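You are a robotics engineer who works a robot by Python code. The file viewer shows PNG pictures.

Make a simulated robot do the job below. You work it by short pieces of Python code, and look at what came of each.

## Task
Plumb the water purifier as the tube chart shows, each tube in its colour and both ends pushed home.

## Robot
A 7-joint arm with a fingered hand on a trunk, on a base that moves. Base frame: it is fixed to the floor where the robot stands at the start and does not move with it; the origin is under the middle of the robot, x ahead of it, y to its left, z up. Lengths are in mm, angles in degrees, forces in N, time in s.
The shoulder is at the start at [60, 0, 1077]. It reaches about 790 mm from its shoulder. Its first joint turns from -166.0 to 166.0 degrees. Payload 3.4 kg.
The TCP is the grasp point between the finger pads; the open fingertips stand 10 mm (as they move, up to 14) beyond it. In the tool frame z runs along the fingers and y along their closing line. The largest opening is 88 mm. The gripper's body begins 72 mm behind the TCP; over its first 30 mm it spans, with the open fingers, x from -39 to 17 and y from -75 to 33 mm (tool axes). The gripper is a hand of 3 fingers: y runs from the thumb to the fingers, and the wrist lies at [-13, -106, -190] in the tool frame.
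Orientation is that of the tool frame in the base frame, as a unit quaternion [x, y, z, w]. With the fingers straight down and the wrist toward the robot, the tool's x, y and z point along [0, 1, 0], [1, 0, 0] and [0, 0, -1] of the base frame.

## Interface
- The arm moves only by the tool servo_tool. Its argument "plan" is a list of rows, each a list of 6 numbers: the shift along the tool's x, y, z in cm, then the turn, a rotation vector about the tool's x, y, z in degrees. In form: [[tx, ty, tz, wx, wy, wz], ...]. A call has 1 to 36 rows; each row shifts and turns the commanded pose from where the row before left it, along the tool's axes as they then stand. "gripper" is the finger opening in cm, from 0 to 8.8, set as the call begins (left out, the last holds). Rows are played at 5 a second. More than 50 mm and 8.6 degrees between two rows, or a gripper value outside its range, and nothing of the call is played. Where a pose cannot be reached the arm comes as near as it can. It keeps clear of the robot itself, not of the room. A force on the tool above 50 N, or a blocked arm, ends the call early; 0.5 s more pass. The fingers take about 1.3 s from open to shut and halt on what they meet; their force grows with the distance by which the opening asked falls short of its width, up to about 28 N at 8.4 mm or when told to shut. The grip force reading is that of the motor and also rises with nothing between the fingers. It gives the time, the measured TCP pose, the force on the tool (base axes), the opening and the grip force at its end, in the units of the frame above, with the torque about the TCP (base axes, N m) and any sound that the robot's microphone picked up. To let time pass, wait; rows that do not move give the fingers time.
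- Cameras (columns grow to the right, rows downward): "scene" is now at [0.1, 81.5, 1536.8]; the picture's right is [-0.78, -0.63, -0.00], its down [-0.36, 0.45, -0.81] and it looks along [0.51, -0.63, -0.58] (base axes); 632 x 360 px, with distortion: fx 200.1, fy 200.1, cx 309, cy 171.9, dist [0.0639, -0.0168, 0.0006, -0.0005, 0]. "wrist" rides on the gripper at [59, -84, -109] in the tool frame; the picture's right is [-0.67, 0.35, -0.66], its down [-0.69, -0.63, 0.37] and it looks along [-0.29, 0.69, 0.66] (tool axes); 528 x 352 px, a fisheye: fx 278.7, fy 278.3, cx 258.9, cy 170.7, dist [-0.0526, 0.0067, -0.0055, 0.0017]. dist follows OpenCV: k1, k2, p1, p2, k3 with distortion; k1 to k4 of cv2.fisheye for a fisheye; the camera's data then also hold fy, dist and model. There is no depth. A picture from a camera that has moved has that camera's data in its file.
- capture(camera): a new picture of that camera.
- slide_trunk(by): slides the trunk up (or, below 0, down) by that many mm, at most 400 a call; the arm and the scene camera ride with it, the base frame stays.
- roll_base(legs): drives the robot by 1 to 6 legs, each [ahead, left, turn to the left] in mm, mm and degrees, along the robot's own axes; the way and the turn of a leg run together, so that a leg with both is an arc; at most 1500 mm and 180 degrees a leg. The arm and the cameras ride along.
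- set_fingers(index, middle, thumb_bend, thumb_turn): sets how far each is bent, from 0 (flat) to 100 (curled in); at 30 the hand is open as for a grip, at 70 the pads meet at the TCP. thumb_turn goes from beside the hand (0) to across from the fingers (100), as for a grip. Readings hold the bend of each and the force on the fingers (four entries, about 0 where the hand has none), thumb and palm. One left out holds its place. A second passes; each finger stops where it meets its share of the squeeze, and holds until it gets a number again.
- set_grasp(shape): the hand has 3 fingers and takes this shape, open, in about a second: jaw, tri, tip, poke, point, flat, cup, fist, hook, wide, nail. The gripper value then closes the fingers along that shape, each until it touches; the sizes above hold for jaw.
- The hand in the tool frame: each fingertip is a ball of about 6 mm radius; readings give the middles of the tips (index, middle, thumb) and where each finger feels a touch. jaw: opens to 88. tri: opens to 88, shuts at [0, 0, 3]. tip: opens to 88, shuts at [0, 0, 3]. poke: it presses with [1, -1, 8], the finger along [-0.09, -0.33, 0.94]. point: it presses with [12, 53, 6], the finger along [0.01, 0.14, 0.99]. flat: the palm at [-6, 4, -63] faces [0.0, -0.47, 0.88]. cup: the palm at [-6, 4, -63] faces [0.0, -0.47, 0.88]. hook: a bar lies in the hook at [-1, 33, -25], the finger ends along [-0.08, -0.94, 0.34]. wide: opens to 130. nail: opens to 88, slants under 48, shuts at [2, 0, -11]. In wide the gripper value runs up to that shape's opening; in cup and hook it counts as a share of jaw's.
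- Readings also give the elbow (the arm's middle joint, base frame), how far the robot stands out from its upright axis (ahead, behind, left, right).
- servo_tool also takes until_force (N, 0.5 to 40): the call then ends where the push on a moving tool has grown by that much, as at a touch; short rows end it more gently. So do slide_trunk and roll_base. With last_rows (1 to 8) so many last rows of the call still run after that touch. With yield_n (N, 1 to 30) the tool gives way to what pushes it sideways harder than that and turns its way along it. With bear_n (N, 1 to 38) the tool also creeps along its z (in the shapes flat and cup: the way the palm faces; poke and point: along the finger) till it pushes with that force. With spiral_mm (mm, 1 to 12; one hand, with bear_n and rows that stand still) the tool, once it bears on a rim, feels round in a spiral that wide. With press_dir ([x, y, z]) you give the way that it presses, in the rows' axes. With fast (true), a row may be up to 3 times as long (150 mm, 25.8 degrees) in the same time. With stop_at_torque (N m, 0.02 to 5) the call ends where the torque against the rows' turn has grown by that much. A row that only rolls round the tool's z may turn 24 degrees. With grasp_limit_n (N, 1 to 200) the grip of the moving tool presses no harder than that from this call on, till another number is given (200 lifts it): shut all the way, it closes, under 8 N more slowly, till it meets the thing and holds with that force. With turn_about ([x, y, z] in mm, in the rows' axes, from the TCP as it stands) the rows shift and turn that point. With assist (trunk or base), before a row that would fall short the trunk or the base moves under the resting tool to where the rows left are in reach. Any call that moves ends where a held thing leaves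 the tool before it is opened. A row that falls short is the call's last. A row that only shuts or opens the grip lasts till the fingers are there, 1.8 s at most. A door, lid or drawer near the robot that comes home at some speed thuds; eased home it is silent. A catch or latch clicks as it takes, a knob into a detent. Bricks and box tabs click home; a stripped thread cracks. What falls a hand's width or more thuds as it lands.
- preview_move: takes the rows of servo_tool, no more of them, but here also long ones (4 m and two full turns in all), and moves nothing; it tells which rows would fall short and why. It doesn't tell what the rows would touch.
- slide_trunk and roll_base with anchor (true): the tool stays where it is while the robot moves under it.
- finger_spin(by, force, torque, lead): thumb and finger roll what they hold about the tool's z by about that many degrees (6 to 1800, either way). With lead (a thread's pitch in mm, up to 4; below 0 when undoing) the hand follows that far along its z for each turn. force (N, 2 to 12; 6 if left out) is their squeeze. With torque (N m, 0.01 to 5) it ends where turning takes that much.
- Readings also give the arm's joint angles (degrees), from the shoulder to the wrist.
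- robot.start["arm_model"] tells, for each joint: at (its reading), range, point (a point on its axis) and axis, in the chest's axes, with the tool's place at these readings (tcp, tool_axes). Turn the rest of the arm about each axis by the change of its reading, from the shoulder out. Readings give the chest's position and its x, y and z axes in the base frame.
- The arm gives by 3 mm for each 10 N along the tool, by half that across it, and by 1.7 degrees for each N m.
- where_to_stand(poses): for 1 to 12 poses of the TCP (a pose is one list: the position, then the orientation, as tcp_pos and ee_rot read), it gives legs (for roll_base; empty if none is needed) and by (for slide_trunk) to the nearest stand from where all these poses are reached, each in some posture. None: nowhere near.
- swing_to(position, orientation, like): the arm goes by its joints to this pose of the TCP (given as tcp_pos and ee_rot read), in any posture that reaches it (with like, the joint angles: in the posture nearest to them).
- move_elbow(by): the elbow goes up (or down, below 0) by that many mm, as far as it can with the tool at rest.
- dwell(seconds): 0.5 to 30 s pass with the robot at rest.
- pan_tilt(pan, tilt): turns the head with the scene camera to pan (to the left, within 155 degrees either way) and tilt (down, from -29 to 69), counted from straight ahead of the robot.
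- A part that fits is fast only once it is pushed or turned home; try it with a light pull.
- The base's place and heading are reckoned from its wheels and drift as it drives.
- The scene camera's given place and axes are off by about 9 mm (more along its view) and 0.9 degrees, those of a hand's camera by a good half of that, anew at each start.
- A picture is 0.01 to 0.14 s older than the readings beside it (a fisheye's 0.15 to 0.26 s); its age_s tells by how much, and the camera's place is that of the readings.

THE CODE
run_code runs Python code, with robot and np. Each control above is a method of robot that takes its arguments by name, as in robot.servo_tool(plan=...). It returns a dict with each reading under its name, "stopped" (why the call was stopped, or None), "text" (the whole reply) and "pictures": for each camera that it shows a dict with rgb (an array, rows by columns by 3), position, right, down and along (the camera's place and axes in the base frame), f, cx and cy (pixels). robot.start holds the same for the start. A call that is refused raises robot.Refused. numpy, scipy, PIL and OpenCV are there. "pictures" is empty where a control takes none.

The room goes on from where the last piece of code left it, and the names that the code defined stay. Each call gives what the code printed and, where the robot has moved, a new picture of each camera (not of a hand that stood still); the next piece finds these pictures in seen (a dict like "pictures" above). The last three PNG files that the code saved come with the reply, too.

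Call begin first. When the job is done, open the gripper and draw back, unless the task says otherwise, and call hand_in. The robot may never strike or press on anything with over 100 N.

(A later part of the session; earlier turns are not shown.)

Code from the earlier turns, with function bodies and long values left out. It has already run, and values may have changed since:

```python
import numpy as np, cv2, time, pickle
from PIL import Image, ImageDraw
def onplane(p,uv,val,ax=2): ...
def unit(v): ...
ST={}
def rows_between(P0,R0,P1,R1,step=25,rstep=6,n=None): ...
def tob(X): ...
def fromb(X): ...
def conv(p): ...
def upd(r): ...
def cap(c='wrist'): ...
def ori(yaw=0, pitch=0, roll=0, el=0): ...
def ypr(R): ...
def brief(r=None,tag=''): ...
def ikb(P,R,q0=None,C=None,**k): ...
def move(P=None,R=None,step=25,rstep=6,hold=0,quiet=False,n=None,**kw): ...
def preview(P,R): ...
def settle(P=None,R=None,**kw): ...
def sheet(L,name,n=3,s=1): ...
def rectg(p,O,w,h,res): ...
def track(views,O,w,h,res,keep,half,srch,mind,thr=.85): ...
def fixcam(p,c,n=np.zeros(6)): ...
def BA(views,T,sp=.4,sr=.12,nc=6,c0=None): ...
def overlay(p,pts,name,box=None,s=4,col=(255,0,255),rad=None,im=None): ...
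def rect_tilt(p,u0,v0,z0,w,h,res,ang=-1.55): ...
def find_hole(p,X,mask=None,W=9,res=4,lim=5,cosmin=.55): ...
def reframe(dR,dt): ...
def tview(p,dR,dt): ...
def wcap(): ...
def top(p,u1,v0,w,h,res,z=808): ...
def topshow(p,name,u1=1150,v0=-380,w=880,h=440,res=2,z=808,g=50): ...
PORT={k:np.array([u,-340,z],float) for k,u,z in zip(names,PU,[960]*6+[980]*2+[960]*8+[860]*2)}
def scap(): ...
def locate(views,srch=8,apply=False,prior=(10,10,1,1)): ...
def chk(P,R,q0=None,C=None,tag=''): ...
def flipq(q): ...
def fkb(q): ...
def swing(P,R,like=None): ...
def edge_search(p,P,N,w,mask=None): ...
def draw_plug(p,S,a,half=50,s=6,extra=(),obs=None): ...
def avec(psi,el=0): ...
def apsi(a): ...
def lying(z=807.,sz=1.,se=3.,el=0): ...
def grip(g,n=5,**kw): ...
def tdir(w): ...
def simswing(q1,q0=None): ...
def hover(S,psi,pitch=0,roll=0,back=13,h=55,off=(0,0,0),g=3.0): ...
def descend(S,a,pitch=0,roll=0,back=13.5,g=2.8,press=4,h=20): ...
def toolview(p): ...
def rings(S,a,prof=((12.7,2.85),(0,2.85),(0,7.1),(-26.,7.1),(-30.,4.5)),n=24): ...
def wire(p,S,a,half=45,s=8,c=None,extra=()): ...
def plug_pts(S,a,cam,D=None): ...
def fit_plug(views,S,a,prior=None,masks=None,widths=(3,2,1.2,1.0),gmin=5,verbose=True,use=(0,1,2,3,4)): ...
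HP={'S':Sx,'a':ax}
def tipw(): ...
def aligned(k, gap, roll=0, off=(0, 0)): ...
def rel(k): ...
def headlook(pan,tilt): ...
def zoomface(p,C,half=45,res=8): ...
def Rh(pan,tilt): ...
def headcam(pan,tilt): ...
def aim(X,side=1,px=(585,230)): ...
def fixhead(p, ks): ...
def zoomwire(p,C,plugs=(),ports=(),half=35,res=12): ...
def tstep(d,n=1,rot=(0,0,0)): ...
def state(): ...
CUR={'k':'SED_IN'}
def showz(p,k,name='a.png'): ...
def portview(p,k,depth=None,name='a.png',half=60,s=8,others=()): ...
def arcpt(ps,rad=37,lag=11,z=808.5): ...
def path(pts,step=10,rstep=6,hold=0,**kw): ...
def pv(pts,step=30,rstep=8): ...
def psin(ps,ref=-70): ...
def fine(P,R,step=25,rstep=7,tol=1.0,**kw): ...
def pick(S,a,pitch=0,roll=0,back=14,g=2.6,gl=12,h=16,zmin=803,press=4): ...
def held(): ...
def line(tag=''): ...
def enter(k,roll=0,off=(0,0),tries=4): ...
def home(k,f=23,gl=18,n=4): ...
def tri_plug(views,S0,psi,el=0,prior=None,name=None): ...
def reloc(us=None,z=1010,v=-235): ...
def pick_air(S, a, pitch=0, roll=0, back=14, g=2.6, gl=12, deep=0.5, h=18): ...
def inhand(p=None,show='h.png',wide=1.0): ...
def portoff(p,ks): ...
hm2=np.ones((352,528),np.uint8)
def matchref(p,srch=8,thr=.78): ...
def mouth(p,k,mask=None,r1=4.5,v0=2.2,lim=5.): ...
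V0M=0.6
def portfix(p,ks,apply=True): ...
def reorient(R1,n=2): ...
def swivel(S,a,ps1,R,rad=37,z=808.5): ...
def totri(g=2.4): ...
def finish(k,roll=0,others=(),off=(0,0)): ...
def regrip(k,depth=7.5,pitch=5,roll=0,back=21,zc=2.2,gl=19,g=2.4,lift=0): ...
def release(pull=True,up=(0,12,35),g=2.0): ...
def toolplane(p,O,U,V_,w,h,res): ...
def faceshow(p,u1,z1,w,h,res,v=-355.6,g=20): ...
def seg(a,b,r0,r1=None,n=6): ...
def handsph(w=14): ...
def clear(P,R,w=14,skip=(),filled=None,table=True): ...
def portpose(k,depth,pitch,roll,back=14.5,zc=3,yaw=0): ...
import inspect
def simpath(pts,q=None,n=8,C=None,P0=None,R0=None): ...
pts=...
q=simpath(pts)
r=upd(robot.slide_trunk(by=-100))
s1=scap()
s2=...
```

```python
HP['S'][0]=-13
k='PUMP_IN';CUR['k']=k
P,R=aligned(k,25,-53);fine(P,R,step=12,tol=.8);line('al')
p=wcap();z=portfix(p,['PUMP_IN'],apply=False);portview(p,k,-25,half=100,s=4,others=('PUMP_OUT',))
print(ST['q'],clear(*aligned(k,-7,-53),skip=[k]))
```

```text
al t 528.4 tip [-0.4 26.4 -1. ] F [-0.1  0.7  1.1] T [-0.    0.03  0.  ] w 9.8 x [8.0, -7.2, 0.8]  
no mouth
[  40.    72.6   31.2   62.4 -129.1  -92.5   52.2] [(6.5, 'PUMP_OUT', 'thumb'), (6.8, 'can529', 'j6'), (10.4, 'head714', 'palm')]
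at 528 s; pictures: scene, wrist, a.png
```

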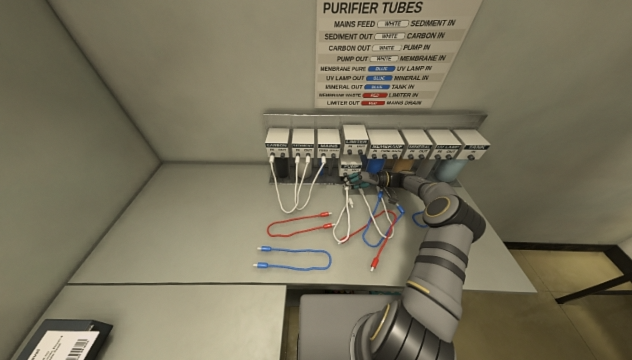

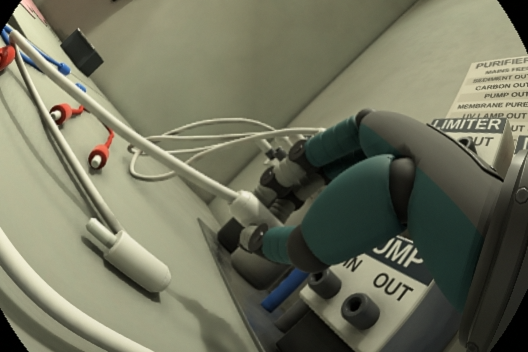

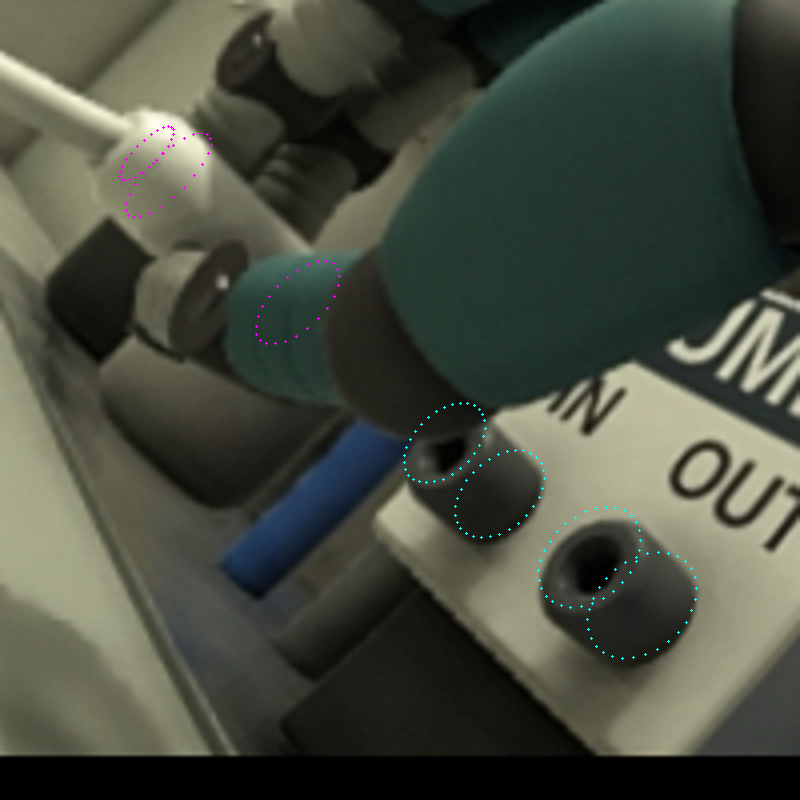

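```python
z=portfix(p,['PUMP_OUT'],apply=False)
off=(0,0) if z is None else (z[0],z[2])
ok=enter(k,-53,off=off);print(ok)
p=wcap();inhand();print(rel(k));portview(p,k,-rel(k)[1],half=100,s=4,others=('PUMP_OUT',))
```

```text
portfix [('PUMP_OUT', 1.08, [-0.8, -0.3])] -> [-0.4 -0.5 -0.2]
pre t 530.4 tip [-0.7  3.6  0.9] F [0.1 0.7 0.7] T [-0.01  0.02 -0.01] w 11.0 x [8.0, -7.2, 0.2]  
in t 531.9 tip [-0.4  0.6 -0.9] F [-0.4  3.6 -0.1] T [-0.02 -0.01  0.04] w 9.5 x [8.0, -7.3, 0.2] stopped in row 5: the force on the tool  
adj [-0.  0. -0.] t 533.0 tip [-0.3 -1.5  0.6] F [-1.2  5.2  0.5] T [ 0.02 -0.02  0.02] w 10.5 x [9.3, -7.3, 2.6]  
adj [-0.4  0.   0.2] t 534.1 tip [-0.3 -1.5  0.7] F [ 1.   4.  -0.3] T [-0.01  0.01  0.02] w 11.0 x [7.8, -7.3, 2.6]  
adj [ 0.4  0.  -0.1] t 535.2 tip [-0.4 -1.6  0.4] F [ 0.8  6.7 -0.4] T [-0.01  0.03  0.02] w 11.0 x [7.8, -7.3, 2.6]  
adj [ 0.  0. -0.] t 536.3 tip [-0.4 -1.7  0.4] F [-0.3  7.   0.9] T [-0.01 -0.    0.06] w 11.0 x [7.8, -7.3, 2.6]  
False
inhand S [-8.8 -2.2  0.9] zc 0.9 yaw 0.3 pitch -0.1 grid [  1.  -2. -10.] sc 6.02 w 11.0 touch z [3.4, 2.4, 2.4]
[-1.   2.5  1.3]
at 536 s; pictures: scene, wrist, h.png, a.png
```

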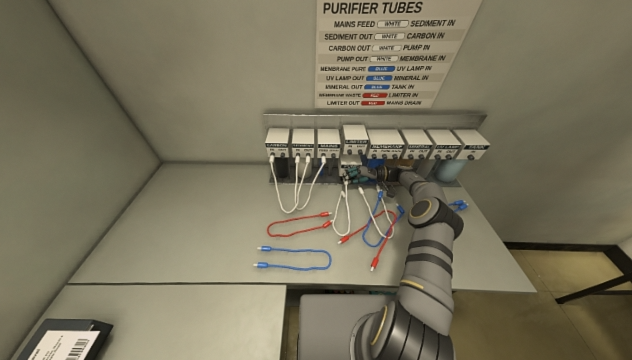

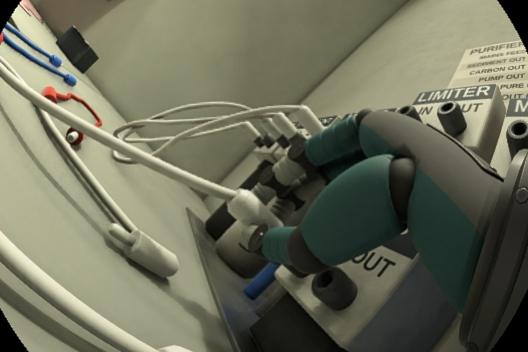

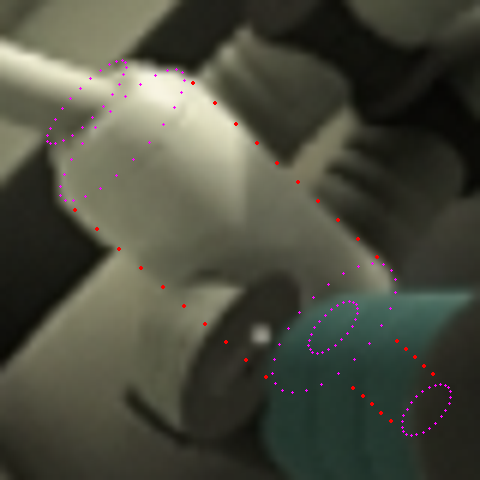

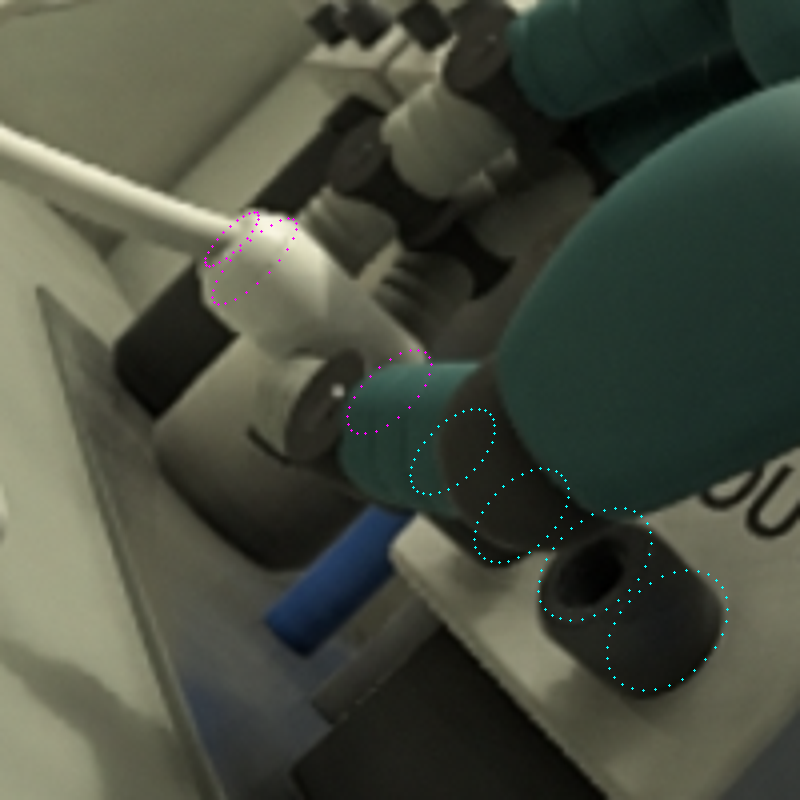

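```python
z=portfix(p,['PUMP_OUT'],apply=False)
def tryin(k,off,gap=4,f=4,depth=8,gl=15):
    CUR['k']=k
    d=np.array([off[0],gap,off[1]])-(tipw()-PORT[k])
    move(ST['P']+[0,max(d[1],2.5),0],step=4,quiet=True,grasp_limit_n=gl)
    d=np.array([off[0],gap,off[1]])-(tipw()-PORT[k])
    fine(ST['P']+d,ST['R'],tol=.6);line('pre')
    r=upd(robot.servo_tool(plan=tstep((0,-(gap+depth),0),6)+[[0]*6],until_force=f));line('in')
    return -rel(k)[1]
print(tryin(k,(0.3,-0.4)))
```

```text
no mouth
pre t 538.2 tip [ 1.2  5.  -0.3] F [-1.4  6.2  0.4] T [ 0.02  0.   -0.01] w 10.1 x [6.4, -7.3, -0.5]  
in t 539.4 tip [-0.1  3.1 -0.3] F [-0.6  1.   0.2] T [-0.02  0.01  0.02] w 8.5 x [7.8, -8.2, 0.1] stopped in row 3: the force on the tool  
-3.1
at 540 s; pictures: scene, wrist
```

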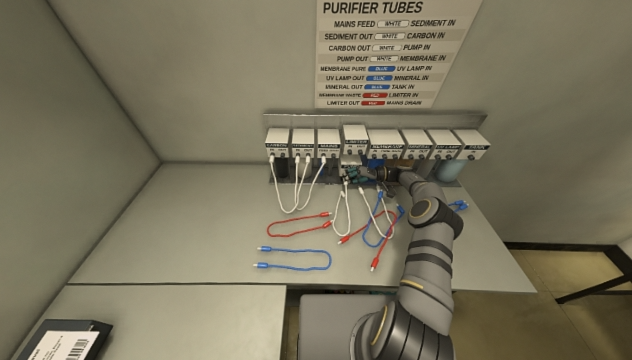

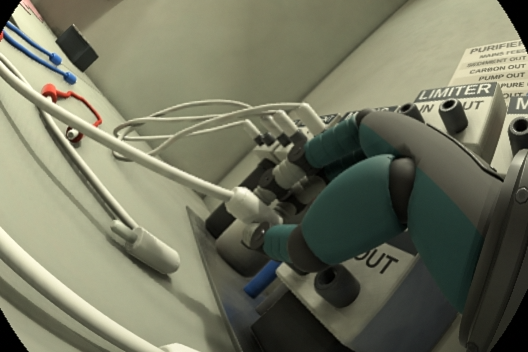

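```python
print(ST['r']['fingertips'],ST['r']['touch'],ST['r']['finger forces'],ST['P'],ST['F'],ST['T'])
p=wcap();S_old=HP['S'].copy();inhand(wide=3);print(rel(k));portview(p,k,-rel(k)[1],half=70,s=7,others=('PUMP_OUT',))
print(clear(ST['P'],ST['R'],skip=[k]))
```

```text
[[7.8, 6.9, 3.3], [-8.2, 7.4, 3.4], [0.1, -11.4, 1.3]] [[8.1, 6.5, 3.3], [-8.8, 4.6, 2.7], [0.2, -6.9, 1.6]] [5.7, 7.8, 0.1, 0.0, 12.5, 0.0] [ 774.53 -315.07  861.54] [-0.56  1.03  0.2 ] [-0.02  0.01  0.02]
inhand S [-7.4 -2.2 -1.9] zc -1.0 yaw 0.1 pitch -6.8 grid [ -1.25 -10.    -8.  ] sc 5.97 w 8.5 touch z [3.3, 2.7, 1.6]
[-3.5  4.7  2.2]
[(11.2, 'can529', 'j6'), (12.1, 'PUMP_OUT', 'thumb'), (14.6, 'head489', 'j6')]
at 540 s; pictures: h.png, a.png
```

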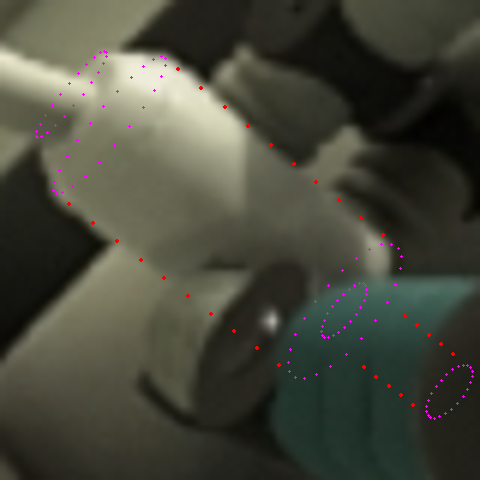

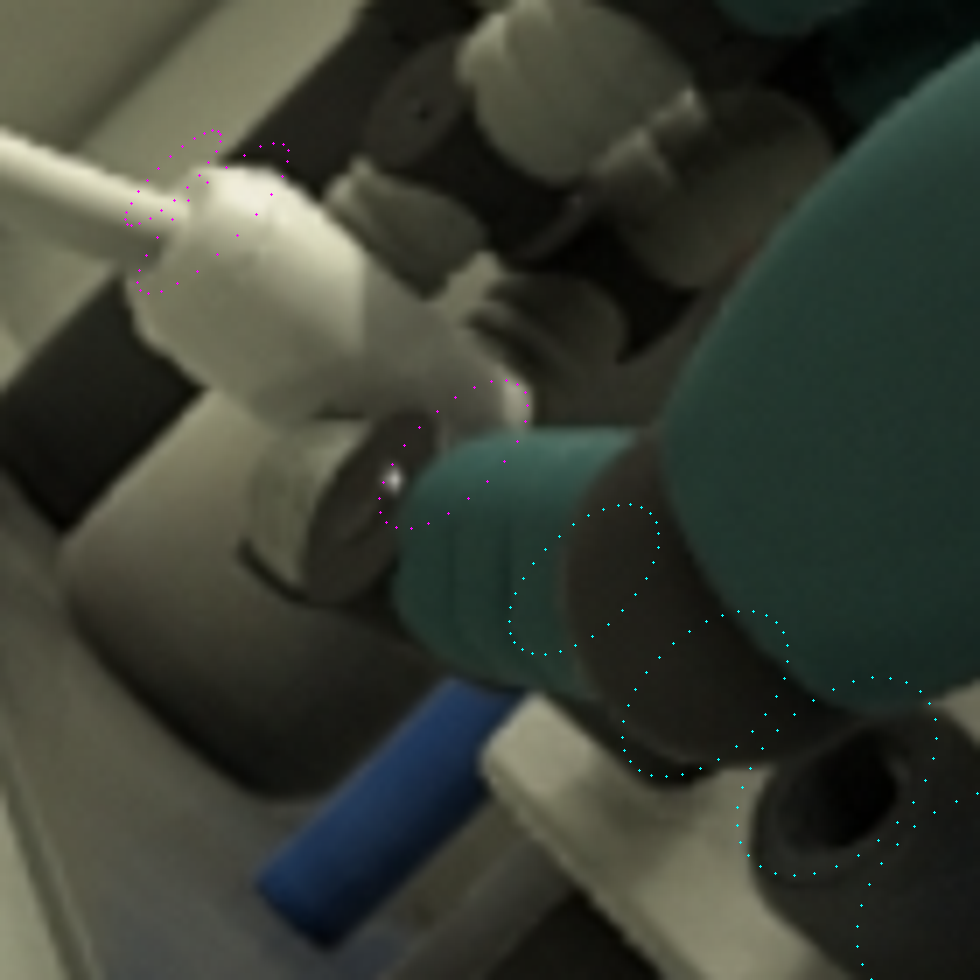

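```python
print(onplane(p,np.array([152.,250]),807).round())
pts=[((782,-285,860),ori(0,2,-45)),((805,-262,845),ori(0,2,-20)),((815,-255,825),ori(0,0,0))]
simpath(pts)
if pv(pts+[((815,-255,808),ori(0,0,0))]):
    path(pts,step=14,rstep=7,grasp_limit_n=12)
    print(held())
    r=upd(robot.servo_tool(plan=tstep((0,0,-16),5),until_force=2));brief(r,'down')
    r=upd(robot.servo_tool(plan=[[0]*6]*2,gripper=2.2));brief(r,'open')
    w0=wcap()
    move(ST['P']+[0,0,20],step=8,quiet=True)
    fine([805,-265,875],ori(0,0,0))
    a=wcap();s=scap();Image.fromarray(a['rgb']).resize((1056,704),Image.BICUBIC).save('a.png');topshow(s,'b.png',u1=1000,w=500,res=3)
```

```text
[ 784. -288.  807.]
[ 782. -285.  860.] q [  39   65   28   69 -130  -87   52] maxstep 5 err 0.2 elbow [ 608.  -27. 1083.] wrist [ 573. -291.  920.]
[ 805. -262.  845.] q [  32   46   24   87 -138  -68   54] maxstep 3 err 0.0 elbow [ 651.   -7. 1158.] wrist [ 641. -268.  988.]
[ 815. -255.  825.] q [  20   39   18   91 -149  -58   68] maxstep 2 err 0.0 elbow [ 696.   -4. 1181.] wrist [ 709. -268. 1015.]
every row is in reach
path err 1.7 t 542.0 P [ 816.4 -255.2  824. ] ypr [-0.4 -0.1  0.1] F [ 0.5 -0.  -0.1] w 8.0 ff 11.5 q [18, 40, 17, 90, -149, -58, 68] Cz 1001  
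True
down t 543.5 P [ 815.1 -254.3  809. ] ypr [-0.4  0.   0.2] F [ 1.1 -0.2  1.6] w 8.2 ff 11.8 q [15, 41, 12, 91, -145, -57, 64] Cz 1001  
open t 545.3 P [ 815.1 -254.1  808.9] ypr [-0.3 -0.1  0.1] F [-0.2  0.7  2.2] w 18.3 ff 0.0 q [15, 41, 12, 91, -145, -57, 64] Cz 1001
at 548 s; pictures: scene, wrist, a.png, b.png
```

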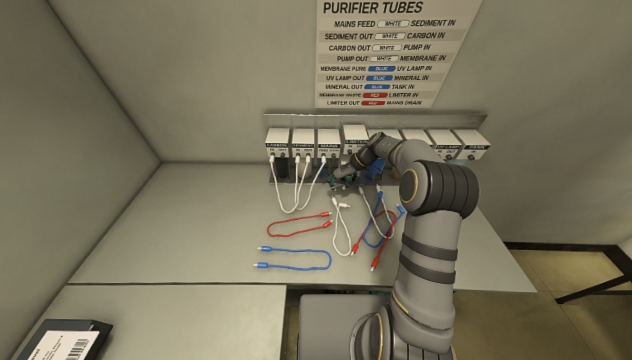

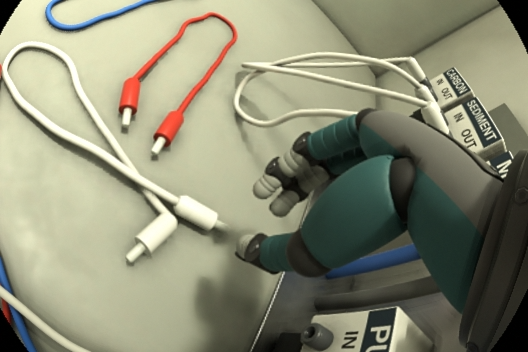

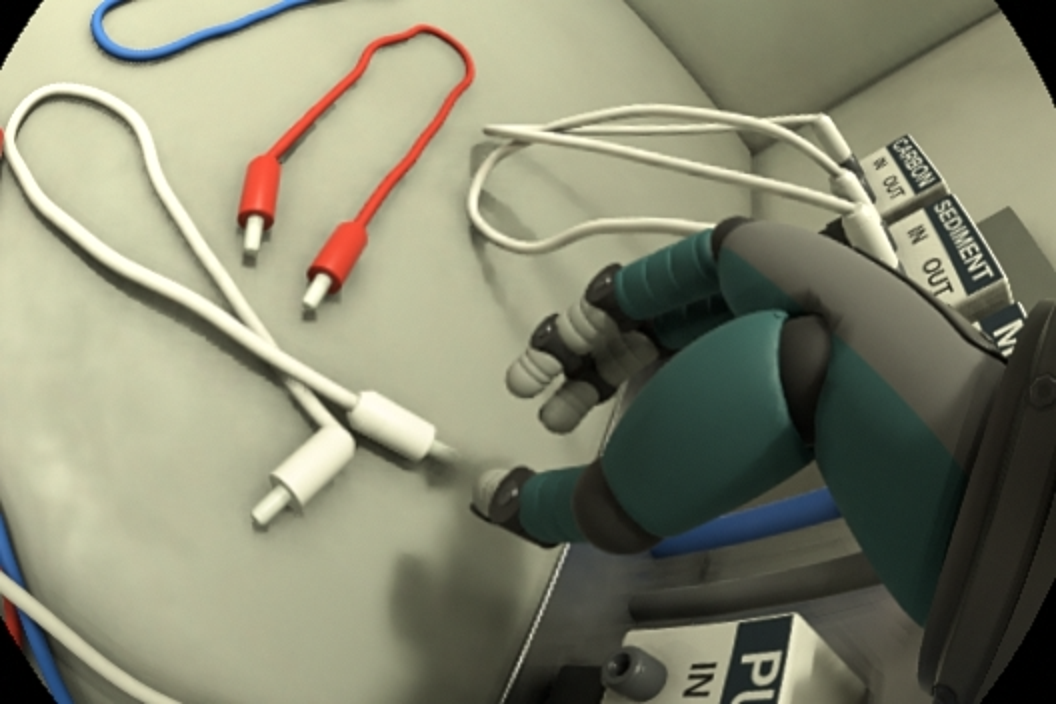

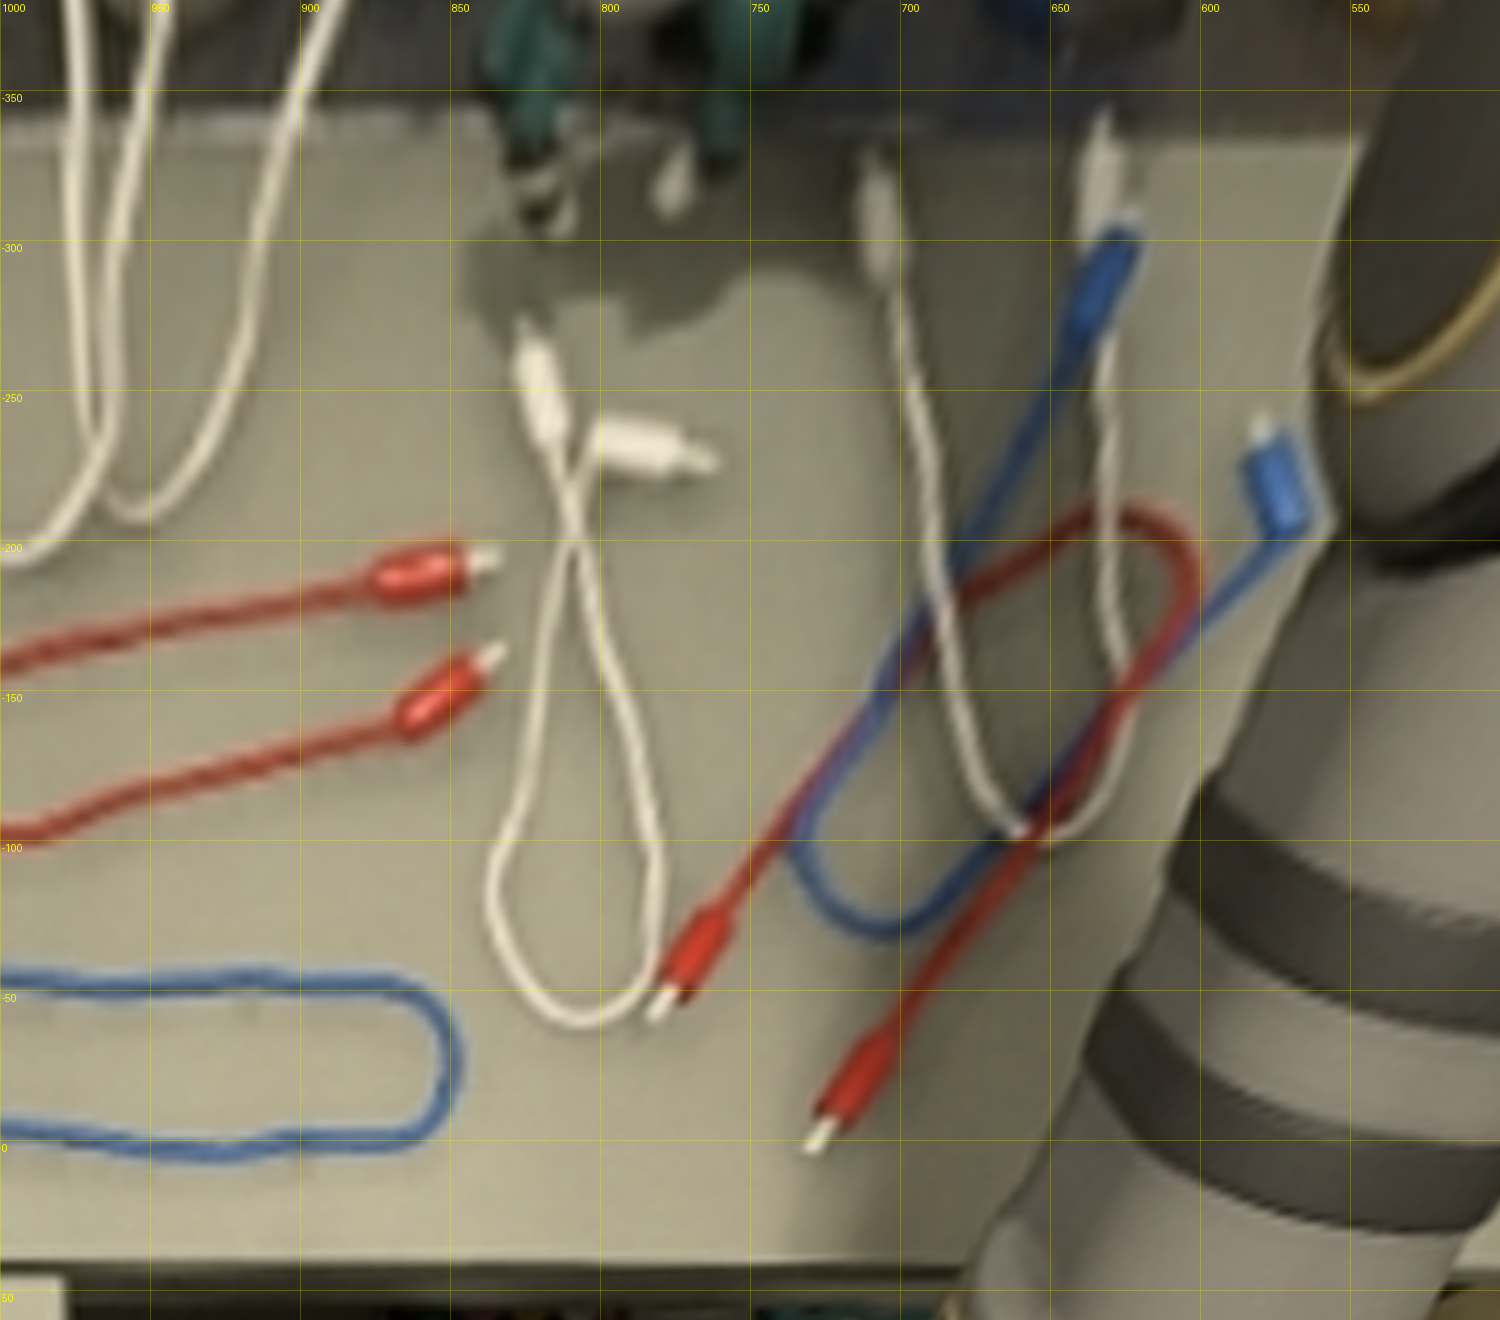

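```python
S,av=fit_plug([a],[820,-266,807],avec(12),prior=lying(sz=.3,se=2),masks=[hm2],use=(0,1,2,3))
im1=draw_plug(a,S,av,half=45,s=6)
def down(S,a,pitch=3,roll=0,back=16,g=2.2,h=16,press=2.5):
    S=np.array(S,float);ps=apsi(a)[0];R=ori(ps,pitch,roll);G=S-unit(a)*back-R@np.array([0,-1.5,0])*[1,1,0]
    fine(G+[0,0,h+4],R,gripper=g)
    r=upd(robot.servo_tool(plan=rows_between(ST['P'],ST['R'],np.array([G[0],G[1],803]),R,step=3),until_force=2.5))
    r=upd(robot.servo_tool(plan=[[0]*6]*3,bear_n=press,press_dir=tdir([0,0,-1])));brief(r,'down');print('   ',r['finger forces'],r.get('touch'))
    print('   predicted in tool',((S-ST['P'])@ST['R']).round(1),(a@ST['R']).round(3))
    return wcap()
av=avec(apsi(av)[0])
p=down(S,av)
im2=draw_plug(p,S,av,half=45,s=6)
Image.fromarray(np.hstack([im1,im2])).save('a.png')
```

```text
fit S [ 820.01 -264.53  807.02] a [0.234, -0.972, 0.002] psi,el [13.6  0.1] n [[10, 9, 5, 0, 0]] rms 0.79
down t 553.2 P [ 816.4 -250.7  811. ] ypr [13.7  3.2 -0.1] F [ 0.4 -1.9  4.3] w 21.6 ff 0.1 q [11, 42, 8, 87, -146, -64, 53] Cz 1001  
    [4.0, 0.0, 0.0, 0.0, 0.3, 0.0] [[11.5, 17.8, 9.6], None, None]
   predicted in tool [-14.    0.2   4.8] [-1.   -0.    0.06]
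at 553 s; pictures: scene, wrist, a.png
```

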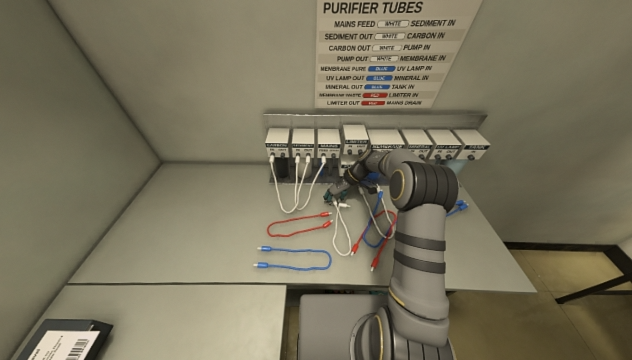

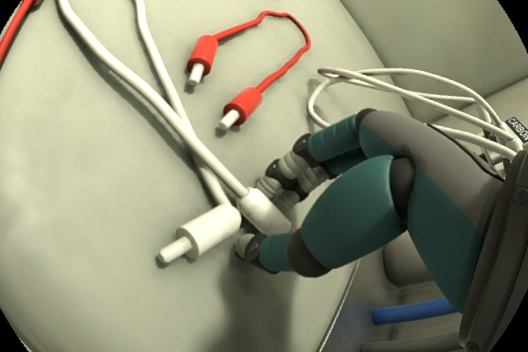

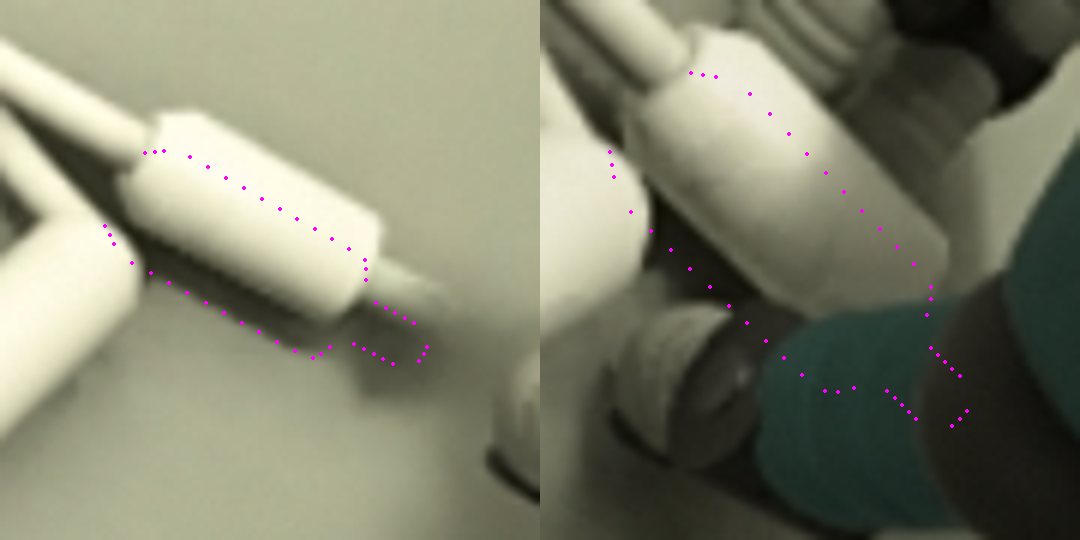

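```python
S0=S+[5,1,0]
S1,av1=fit_plug([a],S0,avec(13),prior=lying(sz=.3,se=2),masks=[hm2],use=(0,1,2,3),widths=(1.5,1.0,.8))
S2,av2=fit_plug([p],S1,av1,prior=lying(sz=.3,se=2),masks=[hm2],use=(0,1,2,3),widths=(1.5,1.0,.8))
Image.fromarray(np.hstack([draw_plug(a,S1,av1,half=45,s=6),draw_plug(p,S1,av1,half=45,s=6),draw_plug(p,S2,av2,half=45,s=6)])).save('a.png')
print(((S1-ST['P'])@ST['R']).round(1),((S2-ST['P'])@ST['R']).round(1))
```

```text
fit S [ 826.03 -263.42  807.06] a [0.286, -0.958, -0.01] psi,el [16.6 -0.6] n [[20, 10, 6, 0, 0]] rms 0.78
fit S [ 826.03 -263.42  807.  ] a [0.286, -0.958, -0.0] psi,el [16.6 -0. ] n [[0, 0, 0, 0, 0]] rms 0.00
[-14.3   6.3   4.8] [-14.3   6.3   4.9]
at 553 s; pictures: a.png
```

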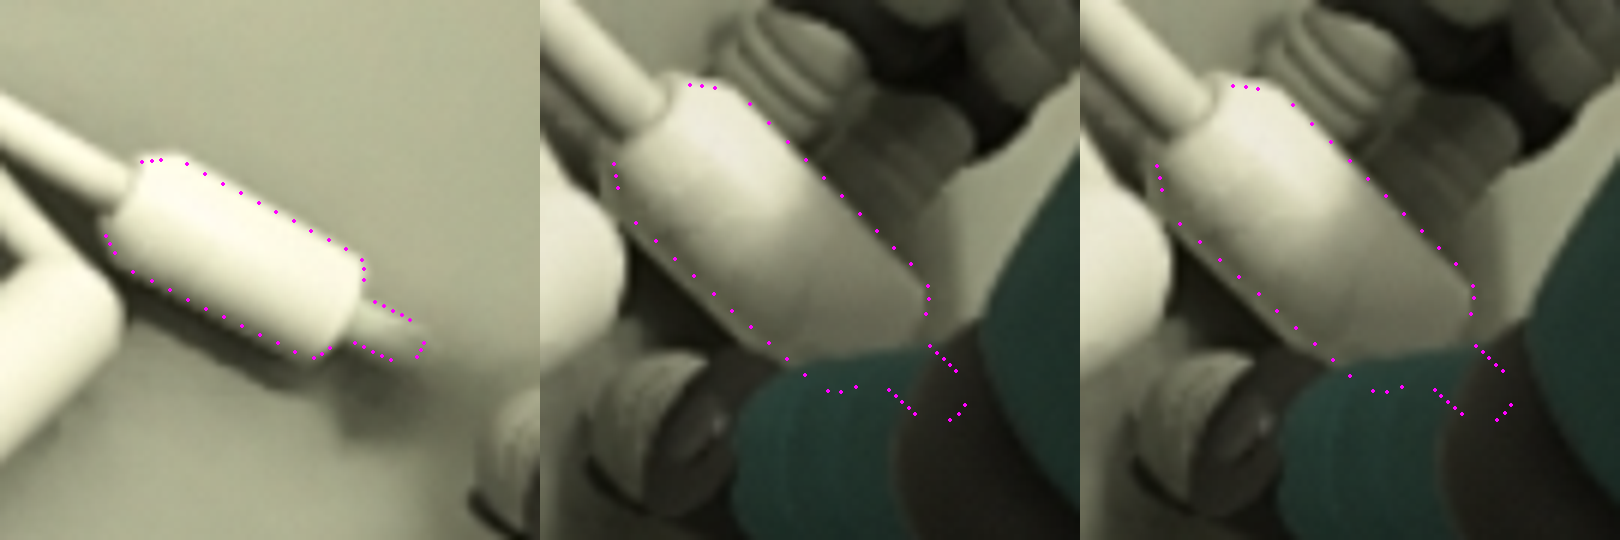

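```python
def shut(S,a,gl=13,press=2.5):
    St=(S-ST['P'])@ST['R'];at=a@ST['R']
    r=upd(robot.servo_tool(plan=[[0]*6]*2,gripper=0,grasp_limit_n=gl,bear_n=press,press_dir=tdir([0,0,-1])));brief(r,'shut');print('   ',r['fingertips'],r['finger forces'],r.get('touch'))
    HP['S']=np.array([St[0],-1.8,St[2]-.6]);at[1]=0;HP['a']=unit(at);CUR['t0']=r['time']
    return r['gripper_width']>4
S,av=S1,avec(16.5)
move(ST['P']+[0,0,4],quiet=True)
p=down(S,av,pitch=3,back=18.5,h=3)
im1=draw_plug(p,S,av,half=45,s=6)
if shut(S,av):
    p2=wcap()
    move(ST['P']+[0,0,22],step=8,quiet=True);p3=wcap();print('pred',HP['S']);inhand();print(ST['r']['fingertips'],ST['r']['touch'],ST['r']['finger forces'])
    cr=lambda q:np.array(Image.fromarray(q['rgb']).crop((215,170,305,260)).resize((540,540),Image.BICUBIC))
    Image.fromarray(np.hstack([cr(p),cr(p2),cr(p3)])).save('a.png')
```

```text
down t 557.2 P [ 820.9 -244.1  810.5] ypr [16.3  3.2 -0. ] F [-0.7  1.   2.6] w 22.1 ff 0.1 q [10, 42, 8, 88, -146, -65, 51] Cz 1001  
    [0.4, 0.0, 0.1, 0.0, 2.9, 0.1] [[10.1, 17.2, 9.7], None, [3.0, -20.6, 9.9]]
   predicted in tool [-19.8  -0.5   4.6] [-1.    0.    0.06]
shut t 558.2 P [ 823.2 -244.   810.3] ypr [16.3  3.2 -0.2] F [-0.1 -0.2  1.9] w 9.1 ff 12.9 q [10, 42, 8, 88, -146, -65, 51] Cz 1001  
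    [[7.1, 9.6, 3.0], [-7.0, 9.9, 3.5], [0.3, -12.9, 3.6]] [5.7, 3.7, 0.0, 0.1, 7.3, 0.1] [[9.1, 6.6, 5.6], [-7.0, 5.9, 1.8], [-0.4, -7.8, 1.5]]
pred [-19.75  -1.8    3.98]
inhand S [-15.6  -0.9  -0.2] zc -0.5 yaw 0.4 pitch 0.9 grid [  0.25   4.   -16.  ] sc 5.58 w 8.3 touch z [3.3, 2.1, 1.2]
[[7.7, 9.8, 4.6], [-7.0, 9.9, 3.5], [0.7, -11.8, 2.3]] [[7.5, 6.0, 3.3], [-7.3, 6.2, 2.1], [0.0, -8.2, 1.2]] [6.1, 6.2, 0.0, 0.1, 12.4, 0.1]
at 560 s; pictures: scene, wrist, h.png, a.png
```

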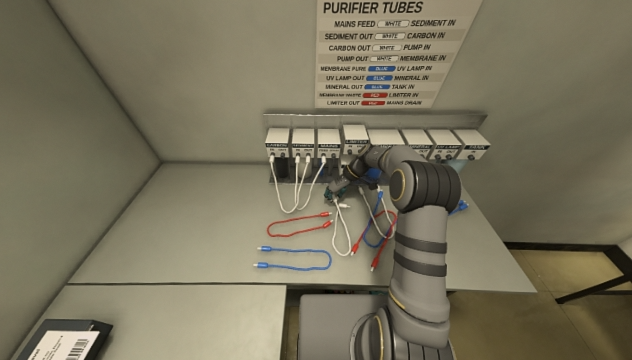

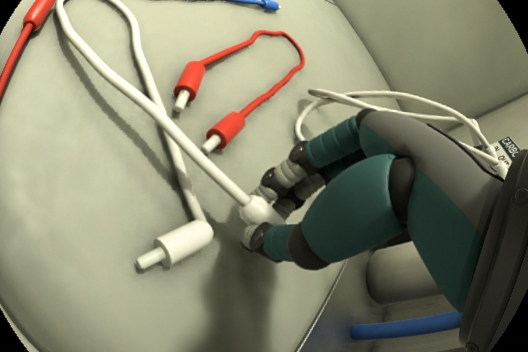

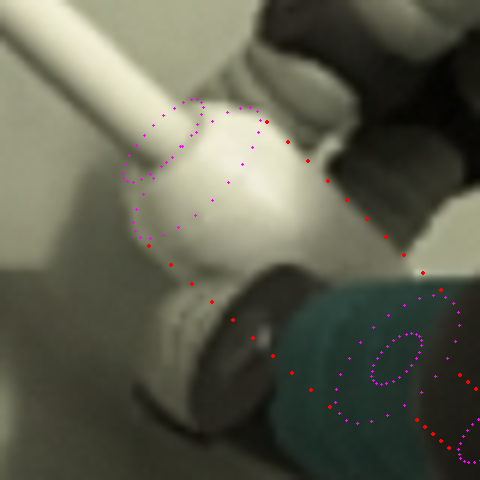

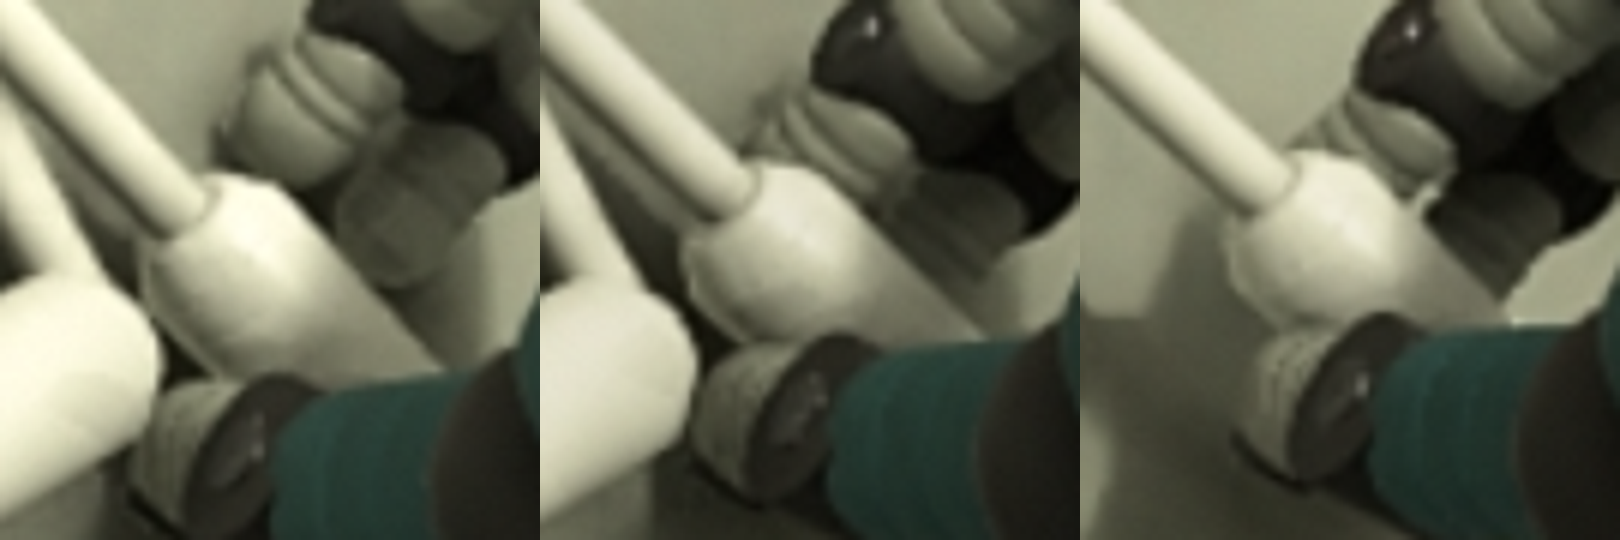

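```python
def gstat(tag=''):
    r=ST['r'];ft=np.array(r['fingertips']);t=r.get('touch') or []
    print(tag,'w',r['gripper_width'],'tips',ft.tolist(),'dz',[None if x is None else round(x[2]-f[2],1) for x,f in zip(t,ft)],'ff',r['finger forces'][:2],r['finger forces'][4])
r=upd(robot.servo_tool(plan=tstep((0,0,-26),8),until_force=2));brief(r,'down')
r=upd(robot.servo_tool(plan=[[0]*6]*2,gripper=2.0));
r=upd(robot.servo_tool(plan=[[0]*6]*3,bear_n=1.5,press_dir=tdir([0,0,-1])));brief(r,'touch');z0=ST['P'][2]
p=wcap()
r=upd(robot.servo_tool(plan=tstep((0,0,2.0),1)+[[0]*6]*2));brief(r,'up')
r=upd(robot.servo_tool(plan=[[0]*6]*2,gripper=0,grasp_limit_n=13));brief(r,'shut');gstat();p2=wcap()
move(ST['P']+[0,0,22],step=8,quiet=True);p3=wcap();HP['S']=np.array([-16,-1.8,3.]);HP['a']=unit(np.array([-1,0,.05]));inhand();gstat()
Image.fromarray(np.hstack([cr(p),cr(p2),cr(p3)])).save('a.png')
```

```text
down t 561.8 P [ 821.9 -244.6  809.6] ypr [16.3  3.2 -0. ] F [ 0.5 -0.7  1.6] w 8.2 ff 12.6 q [10, 42, 7, 88, -146, -66, 51] Cz 1001 stopped in row 8: the force on the tool changed by as much as was asked; the commanded pose now lies on the row's line, as far along as the tool got ["stopped in row 8: the force on the tool changed by as much as was asked; the commanded pose now lies on the row's line, as far along as the tool got"]
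touch t 564.5 P [ 821.5 -244.3  809.5] ypr [16.3  3.2 -0. ] F [-0.1 -0.4 -0.1] w 20.3 ff 0.1 q [10, 42, 7, 88, -146, -65, 51] Cz 1001  
up t 565.2 P [ 822.6 -244.6  812.4] ypr [16.3  3.2 -0. ] F [ 0.2  0.1 -0.1] w 20.3 ff 0.0 q [10, 42, 7, 88, -146, -66, 51] Cz 1001  
shut t 566.4 P [ 822.6 -244.6  812.4] ypr [16.3  3.2 -0. ] F [ 0.2  0.3 -0.3] w 10.8 ff 13.3 q [10, 42, 7, 88, -146, -66, 51] Cz 1001  
 w 10.8 tips [[7.2, 9.9, 2.5], [-8.0, 9.9, 2.3], [-0.3, -11.3, 1.8]] dz [np.float64(0.4), np.float64(0.2), np.float64(1.1)] ff [5.4, 6.1] 11.7
inhand S [-15.4  -1.9   2.3] zc 1.7 yaw 0.2 pitch 2.2 grid [  2.5   2.  -16. ] sc 6.13 w 10.3 touch z [2.1, 2.6, 2.9]
 w 10.3 tips [[8.4, 9.2, 2.1], [-6.4, 9.9, 2.9], [-0.1, -13.2, 2.7]] dz [np.float64(0.0), np.float64(-0.3), np.float64(0.2)] ff [5.5, 6.8] 12.2
at 568 s; pictures: scene, wrist, h.png, a.png
```

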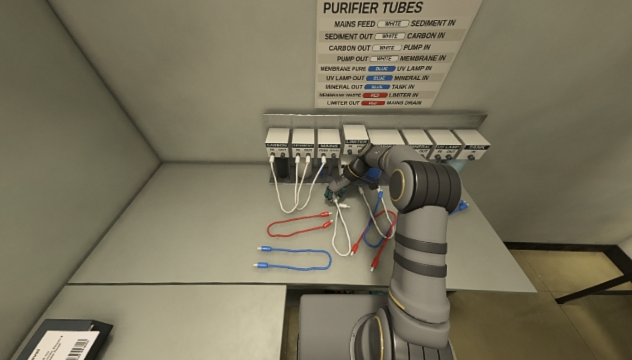

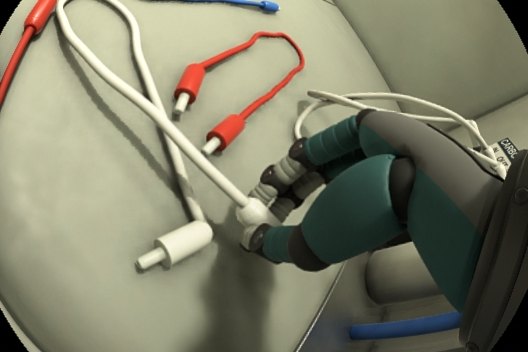

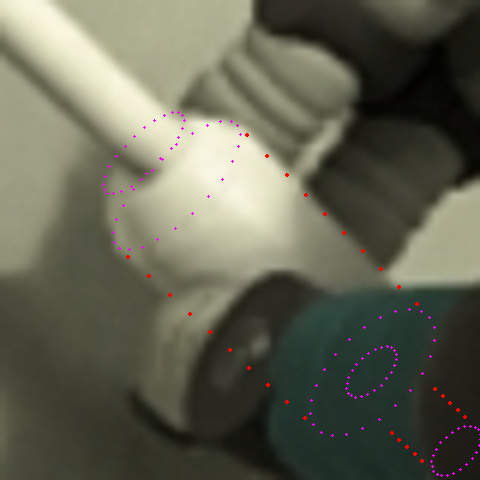

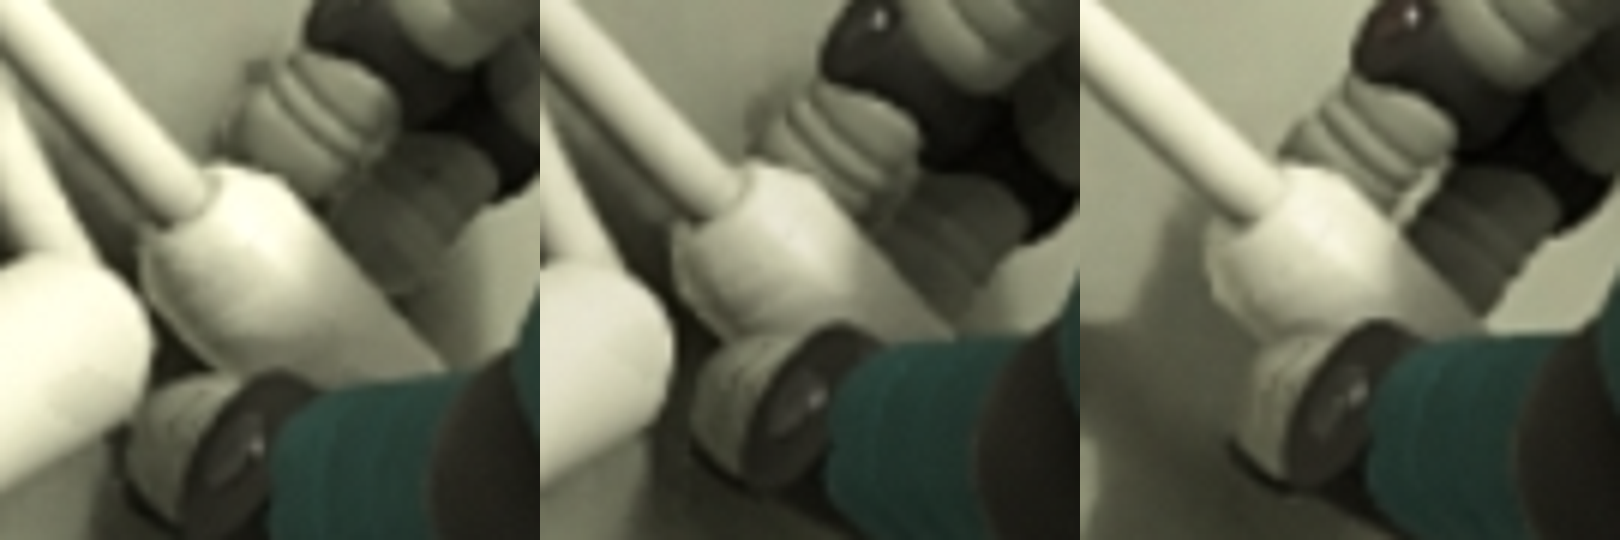

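```python
HP['S']=np.array([-15.8,-1.7,2.9]);HP['a']=unit(np.array([-1,0,.04]))
V=[a]
for P,ro in (((795,-262,880),0),((790,-268,868),-25),((785,-278,868),-52)):
    fine(P,ori(0,2.5,ro),step=15,tol=5);V.append(wcap())
gstat()
ims=[portview(q,'PUMP_IN',None,name=None,half=50,s=4,others=('PUMP_OUT',)) for q in V]
Image.fromarray(np.hstack(ims)).save('a.png')
for q in V:print([(k_,mouth(q,k_,v0=V0M,lim=8)) for k_ in ('PUMP_IN','PUMP_OUT')])
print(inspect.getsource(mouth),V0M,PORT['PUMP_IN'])
```

```text
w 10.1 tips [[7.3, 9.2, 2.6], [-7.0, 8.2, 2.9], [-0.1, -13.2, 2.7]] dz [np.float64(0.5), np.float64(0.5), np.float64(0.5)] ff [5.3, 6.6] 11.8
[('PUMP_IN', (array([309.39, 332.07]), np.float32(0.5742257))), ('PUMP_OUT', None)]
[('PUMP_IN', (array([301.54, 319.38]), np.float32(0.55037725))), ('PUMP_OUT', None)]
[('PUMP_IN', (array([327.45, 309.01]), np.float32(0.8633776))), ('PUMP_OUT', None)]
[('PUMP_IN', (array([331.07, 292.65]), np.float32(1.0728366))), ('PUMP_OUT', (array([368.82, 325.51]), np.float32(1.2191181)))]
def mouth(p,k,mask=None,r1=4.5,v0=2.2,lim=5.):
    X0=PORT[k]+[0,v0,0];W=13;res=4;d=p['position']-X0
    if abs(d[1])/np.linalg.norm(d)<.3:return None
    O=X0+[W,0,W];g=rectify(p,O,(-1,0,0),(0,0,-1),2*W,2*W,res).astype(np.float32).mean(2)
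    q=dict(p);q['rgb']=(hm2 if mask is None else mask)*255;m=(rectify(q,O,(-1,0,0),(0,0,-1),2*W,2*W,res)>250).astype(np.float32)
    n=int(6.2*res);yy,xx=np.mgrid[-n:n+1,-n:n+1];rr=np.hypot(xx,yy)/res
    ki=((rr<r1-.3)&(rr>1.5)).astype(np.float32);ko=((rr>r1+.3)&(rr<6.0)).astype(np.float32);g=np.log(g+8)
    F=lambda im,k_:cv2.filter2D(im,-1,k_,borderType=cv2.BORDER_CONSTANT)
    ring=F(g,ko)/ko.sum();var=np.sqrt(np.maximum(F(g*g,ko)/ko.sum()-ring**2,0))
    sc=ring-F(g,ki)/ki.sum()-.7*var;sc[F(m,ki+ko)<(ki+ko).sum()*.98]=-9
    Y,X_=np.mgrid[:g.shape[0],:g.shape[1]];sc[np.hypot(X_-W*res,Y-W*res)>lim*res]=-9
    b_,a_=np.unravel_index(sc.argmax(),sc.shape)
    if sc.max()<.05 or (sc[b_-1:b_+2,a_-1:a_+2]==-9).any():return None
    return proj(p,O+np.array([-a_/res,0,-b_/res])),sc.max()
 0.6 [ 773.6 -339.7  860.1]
at 572 s; pictures: scene, wrist, a.png
```

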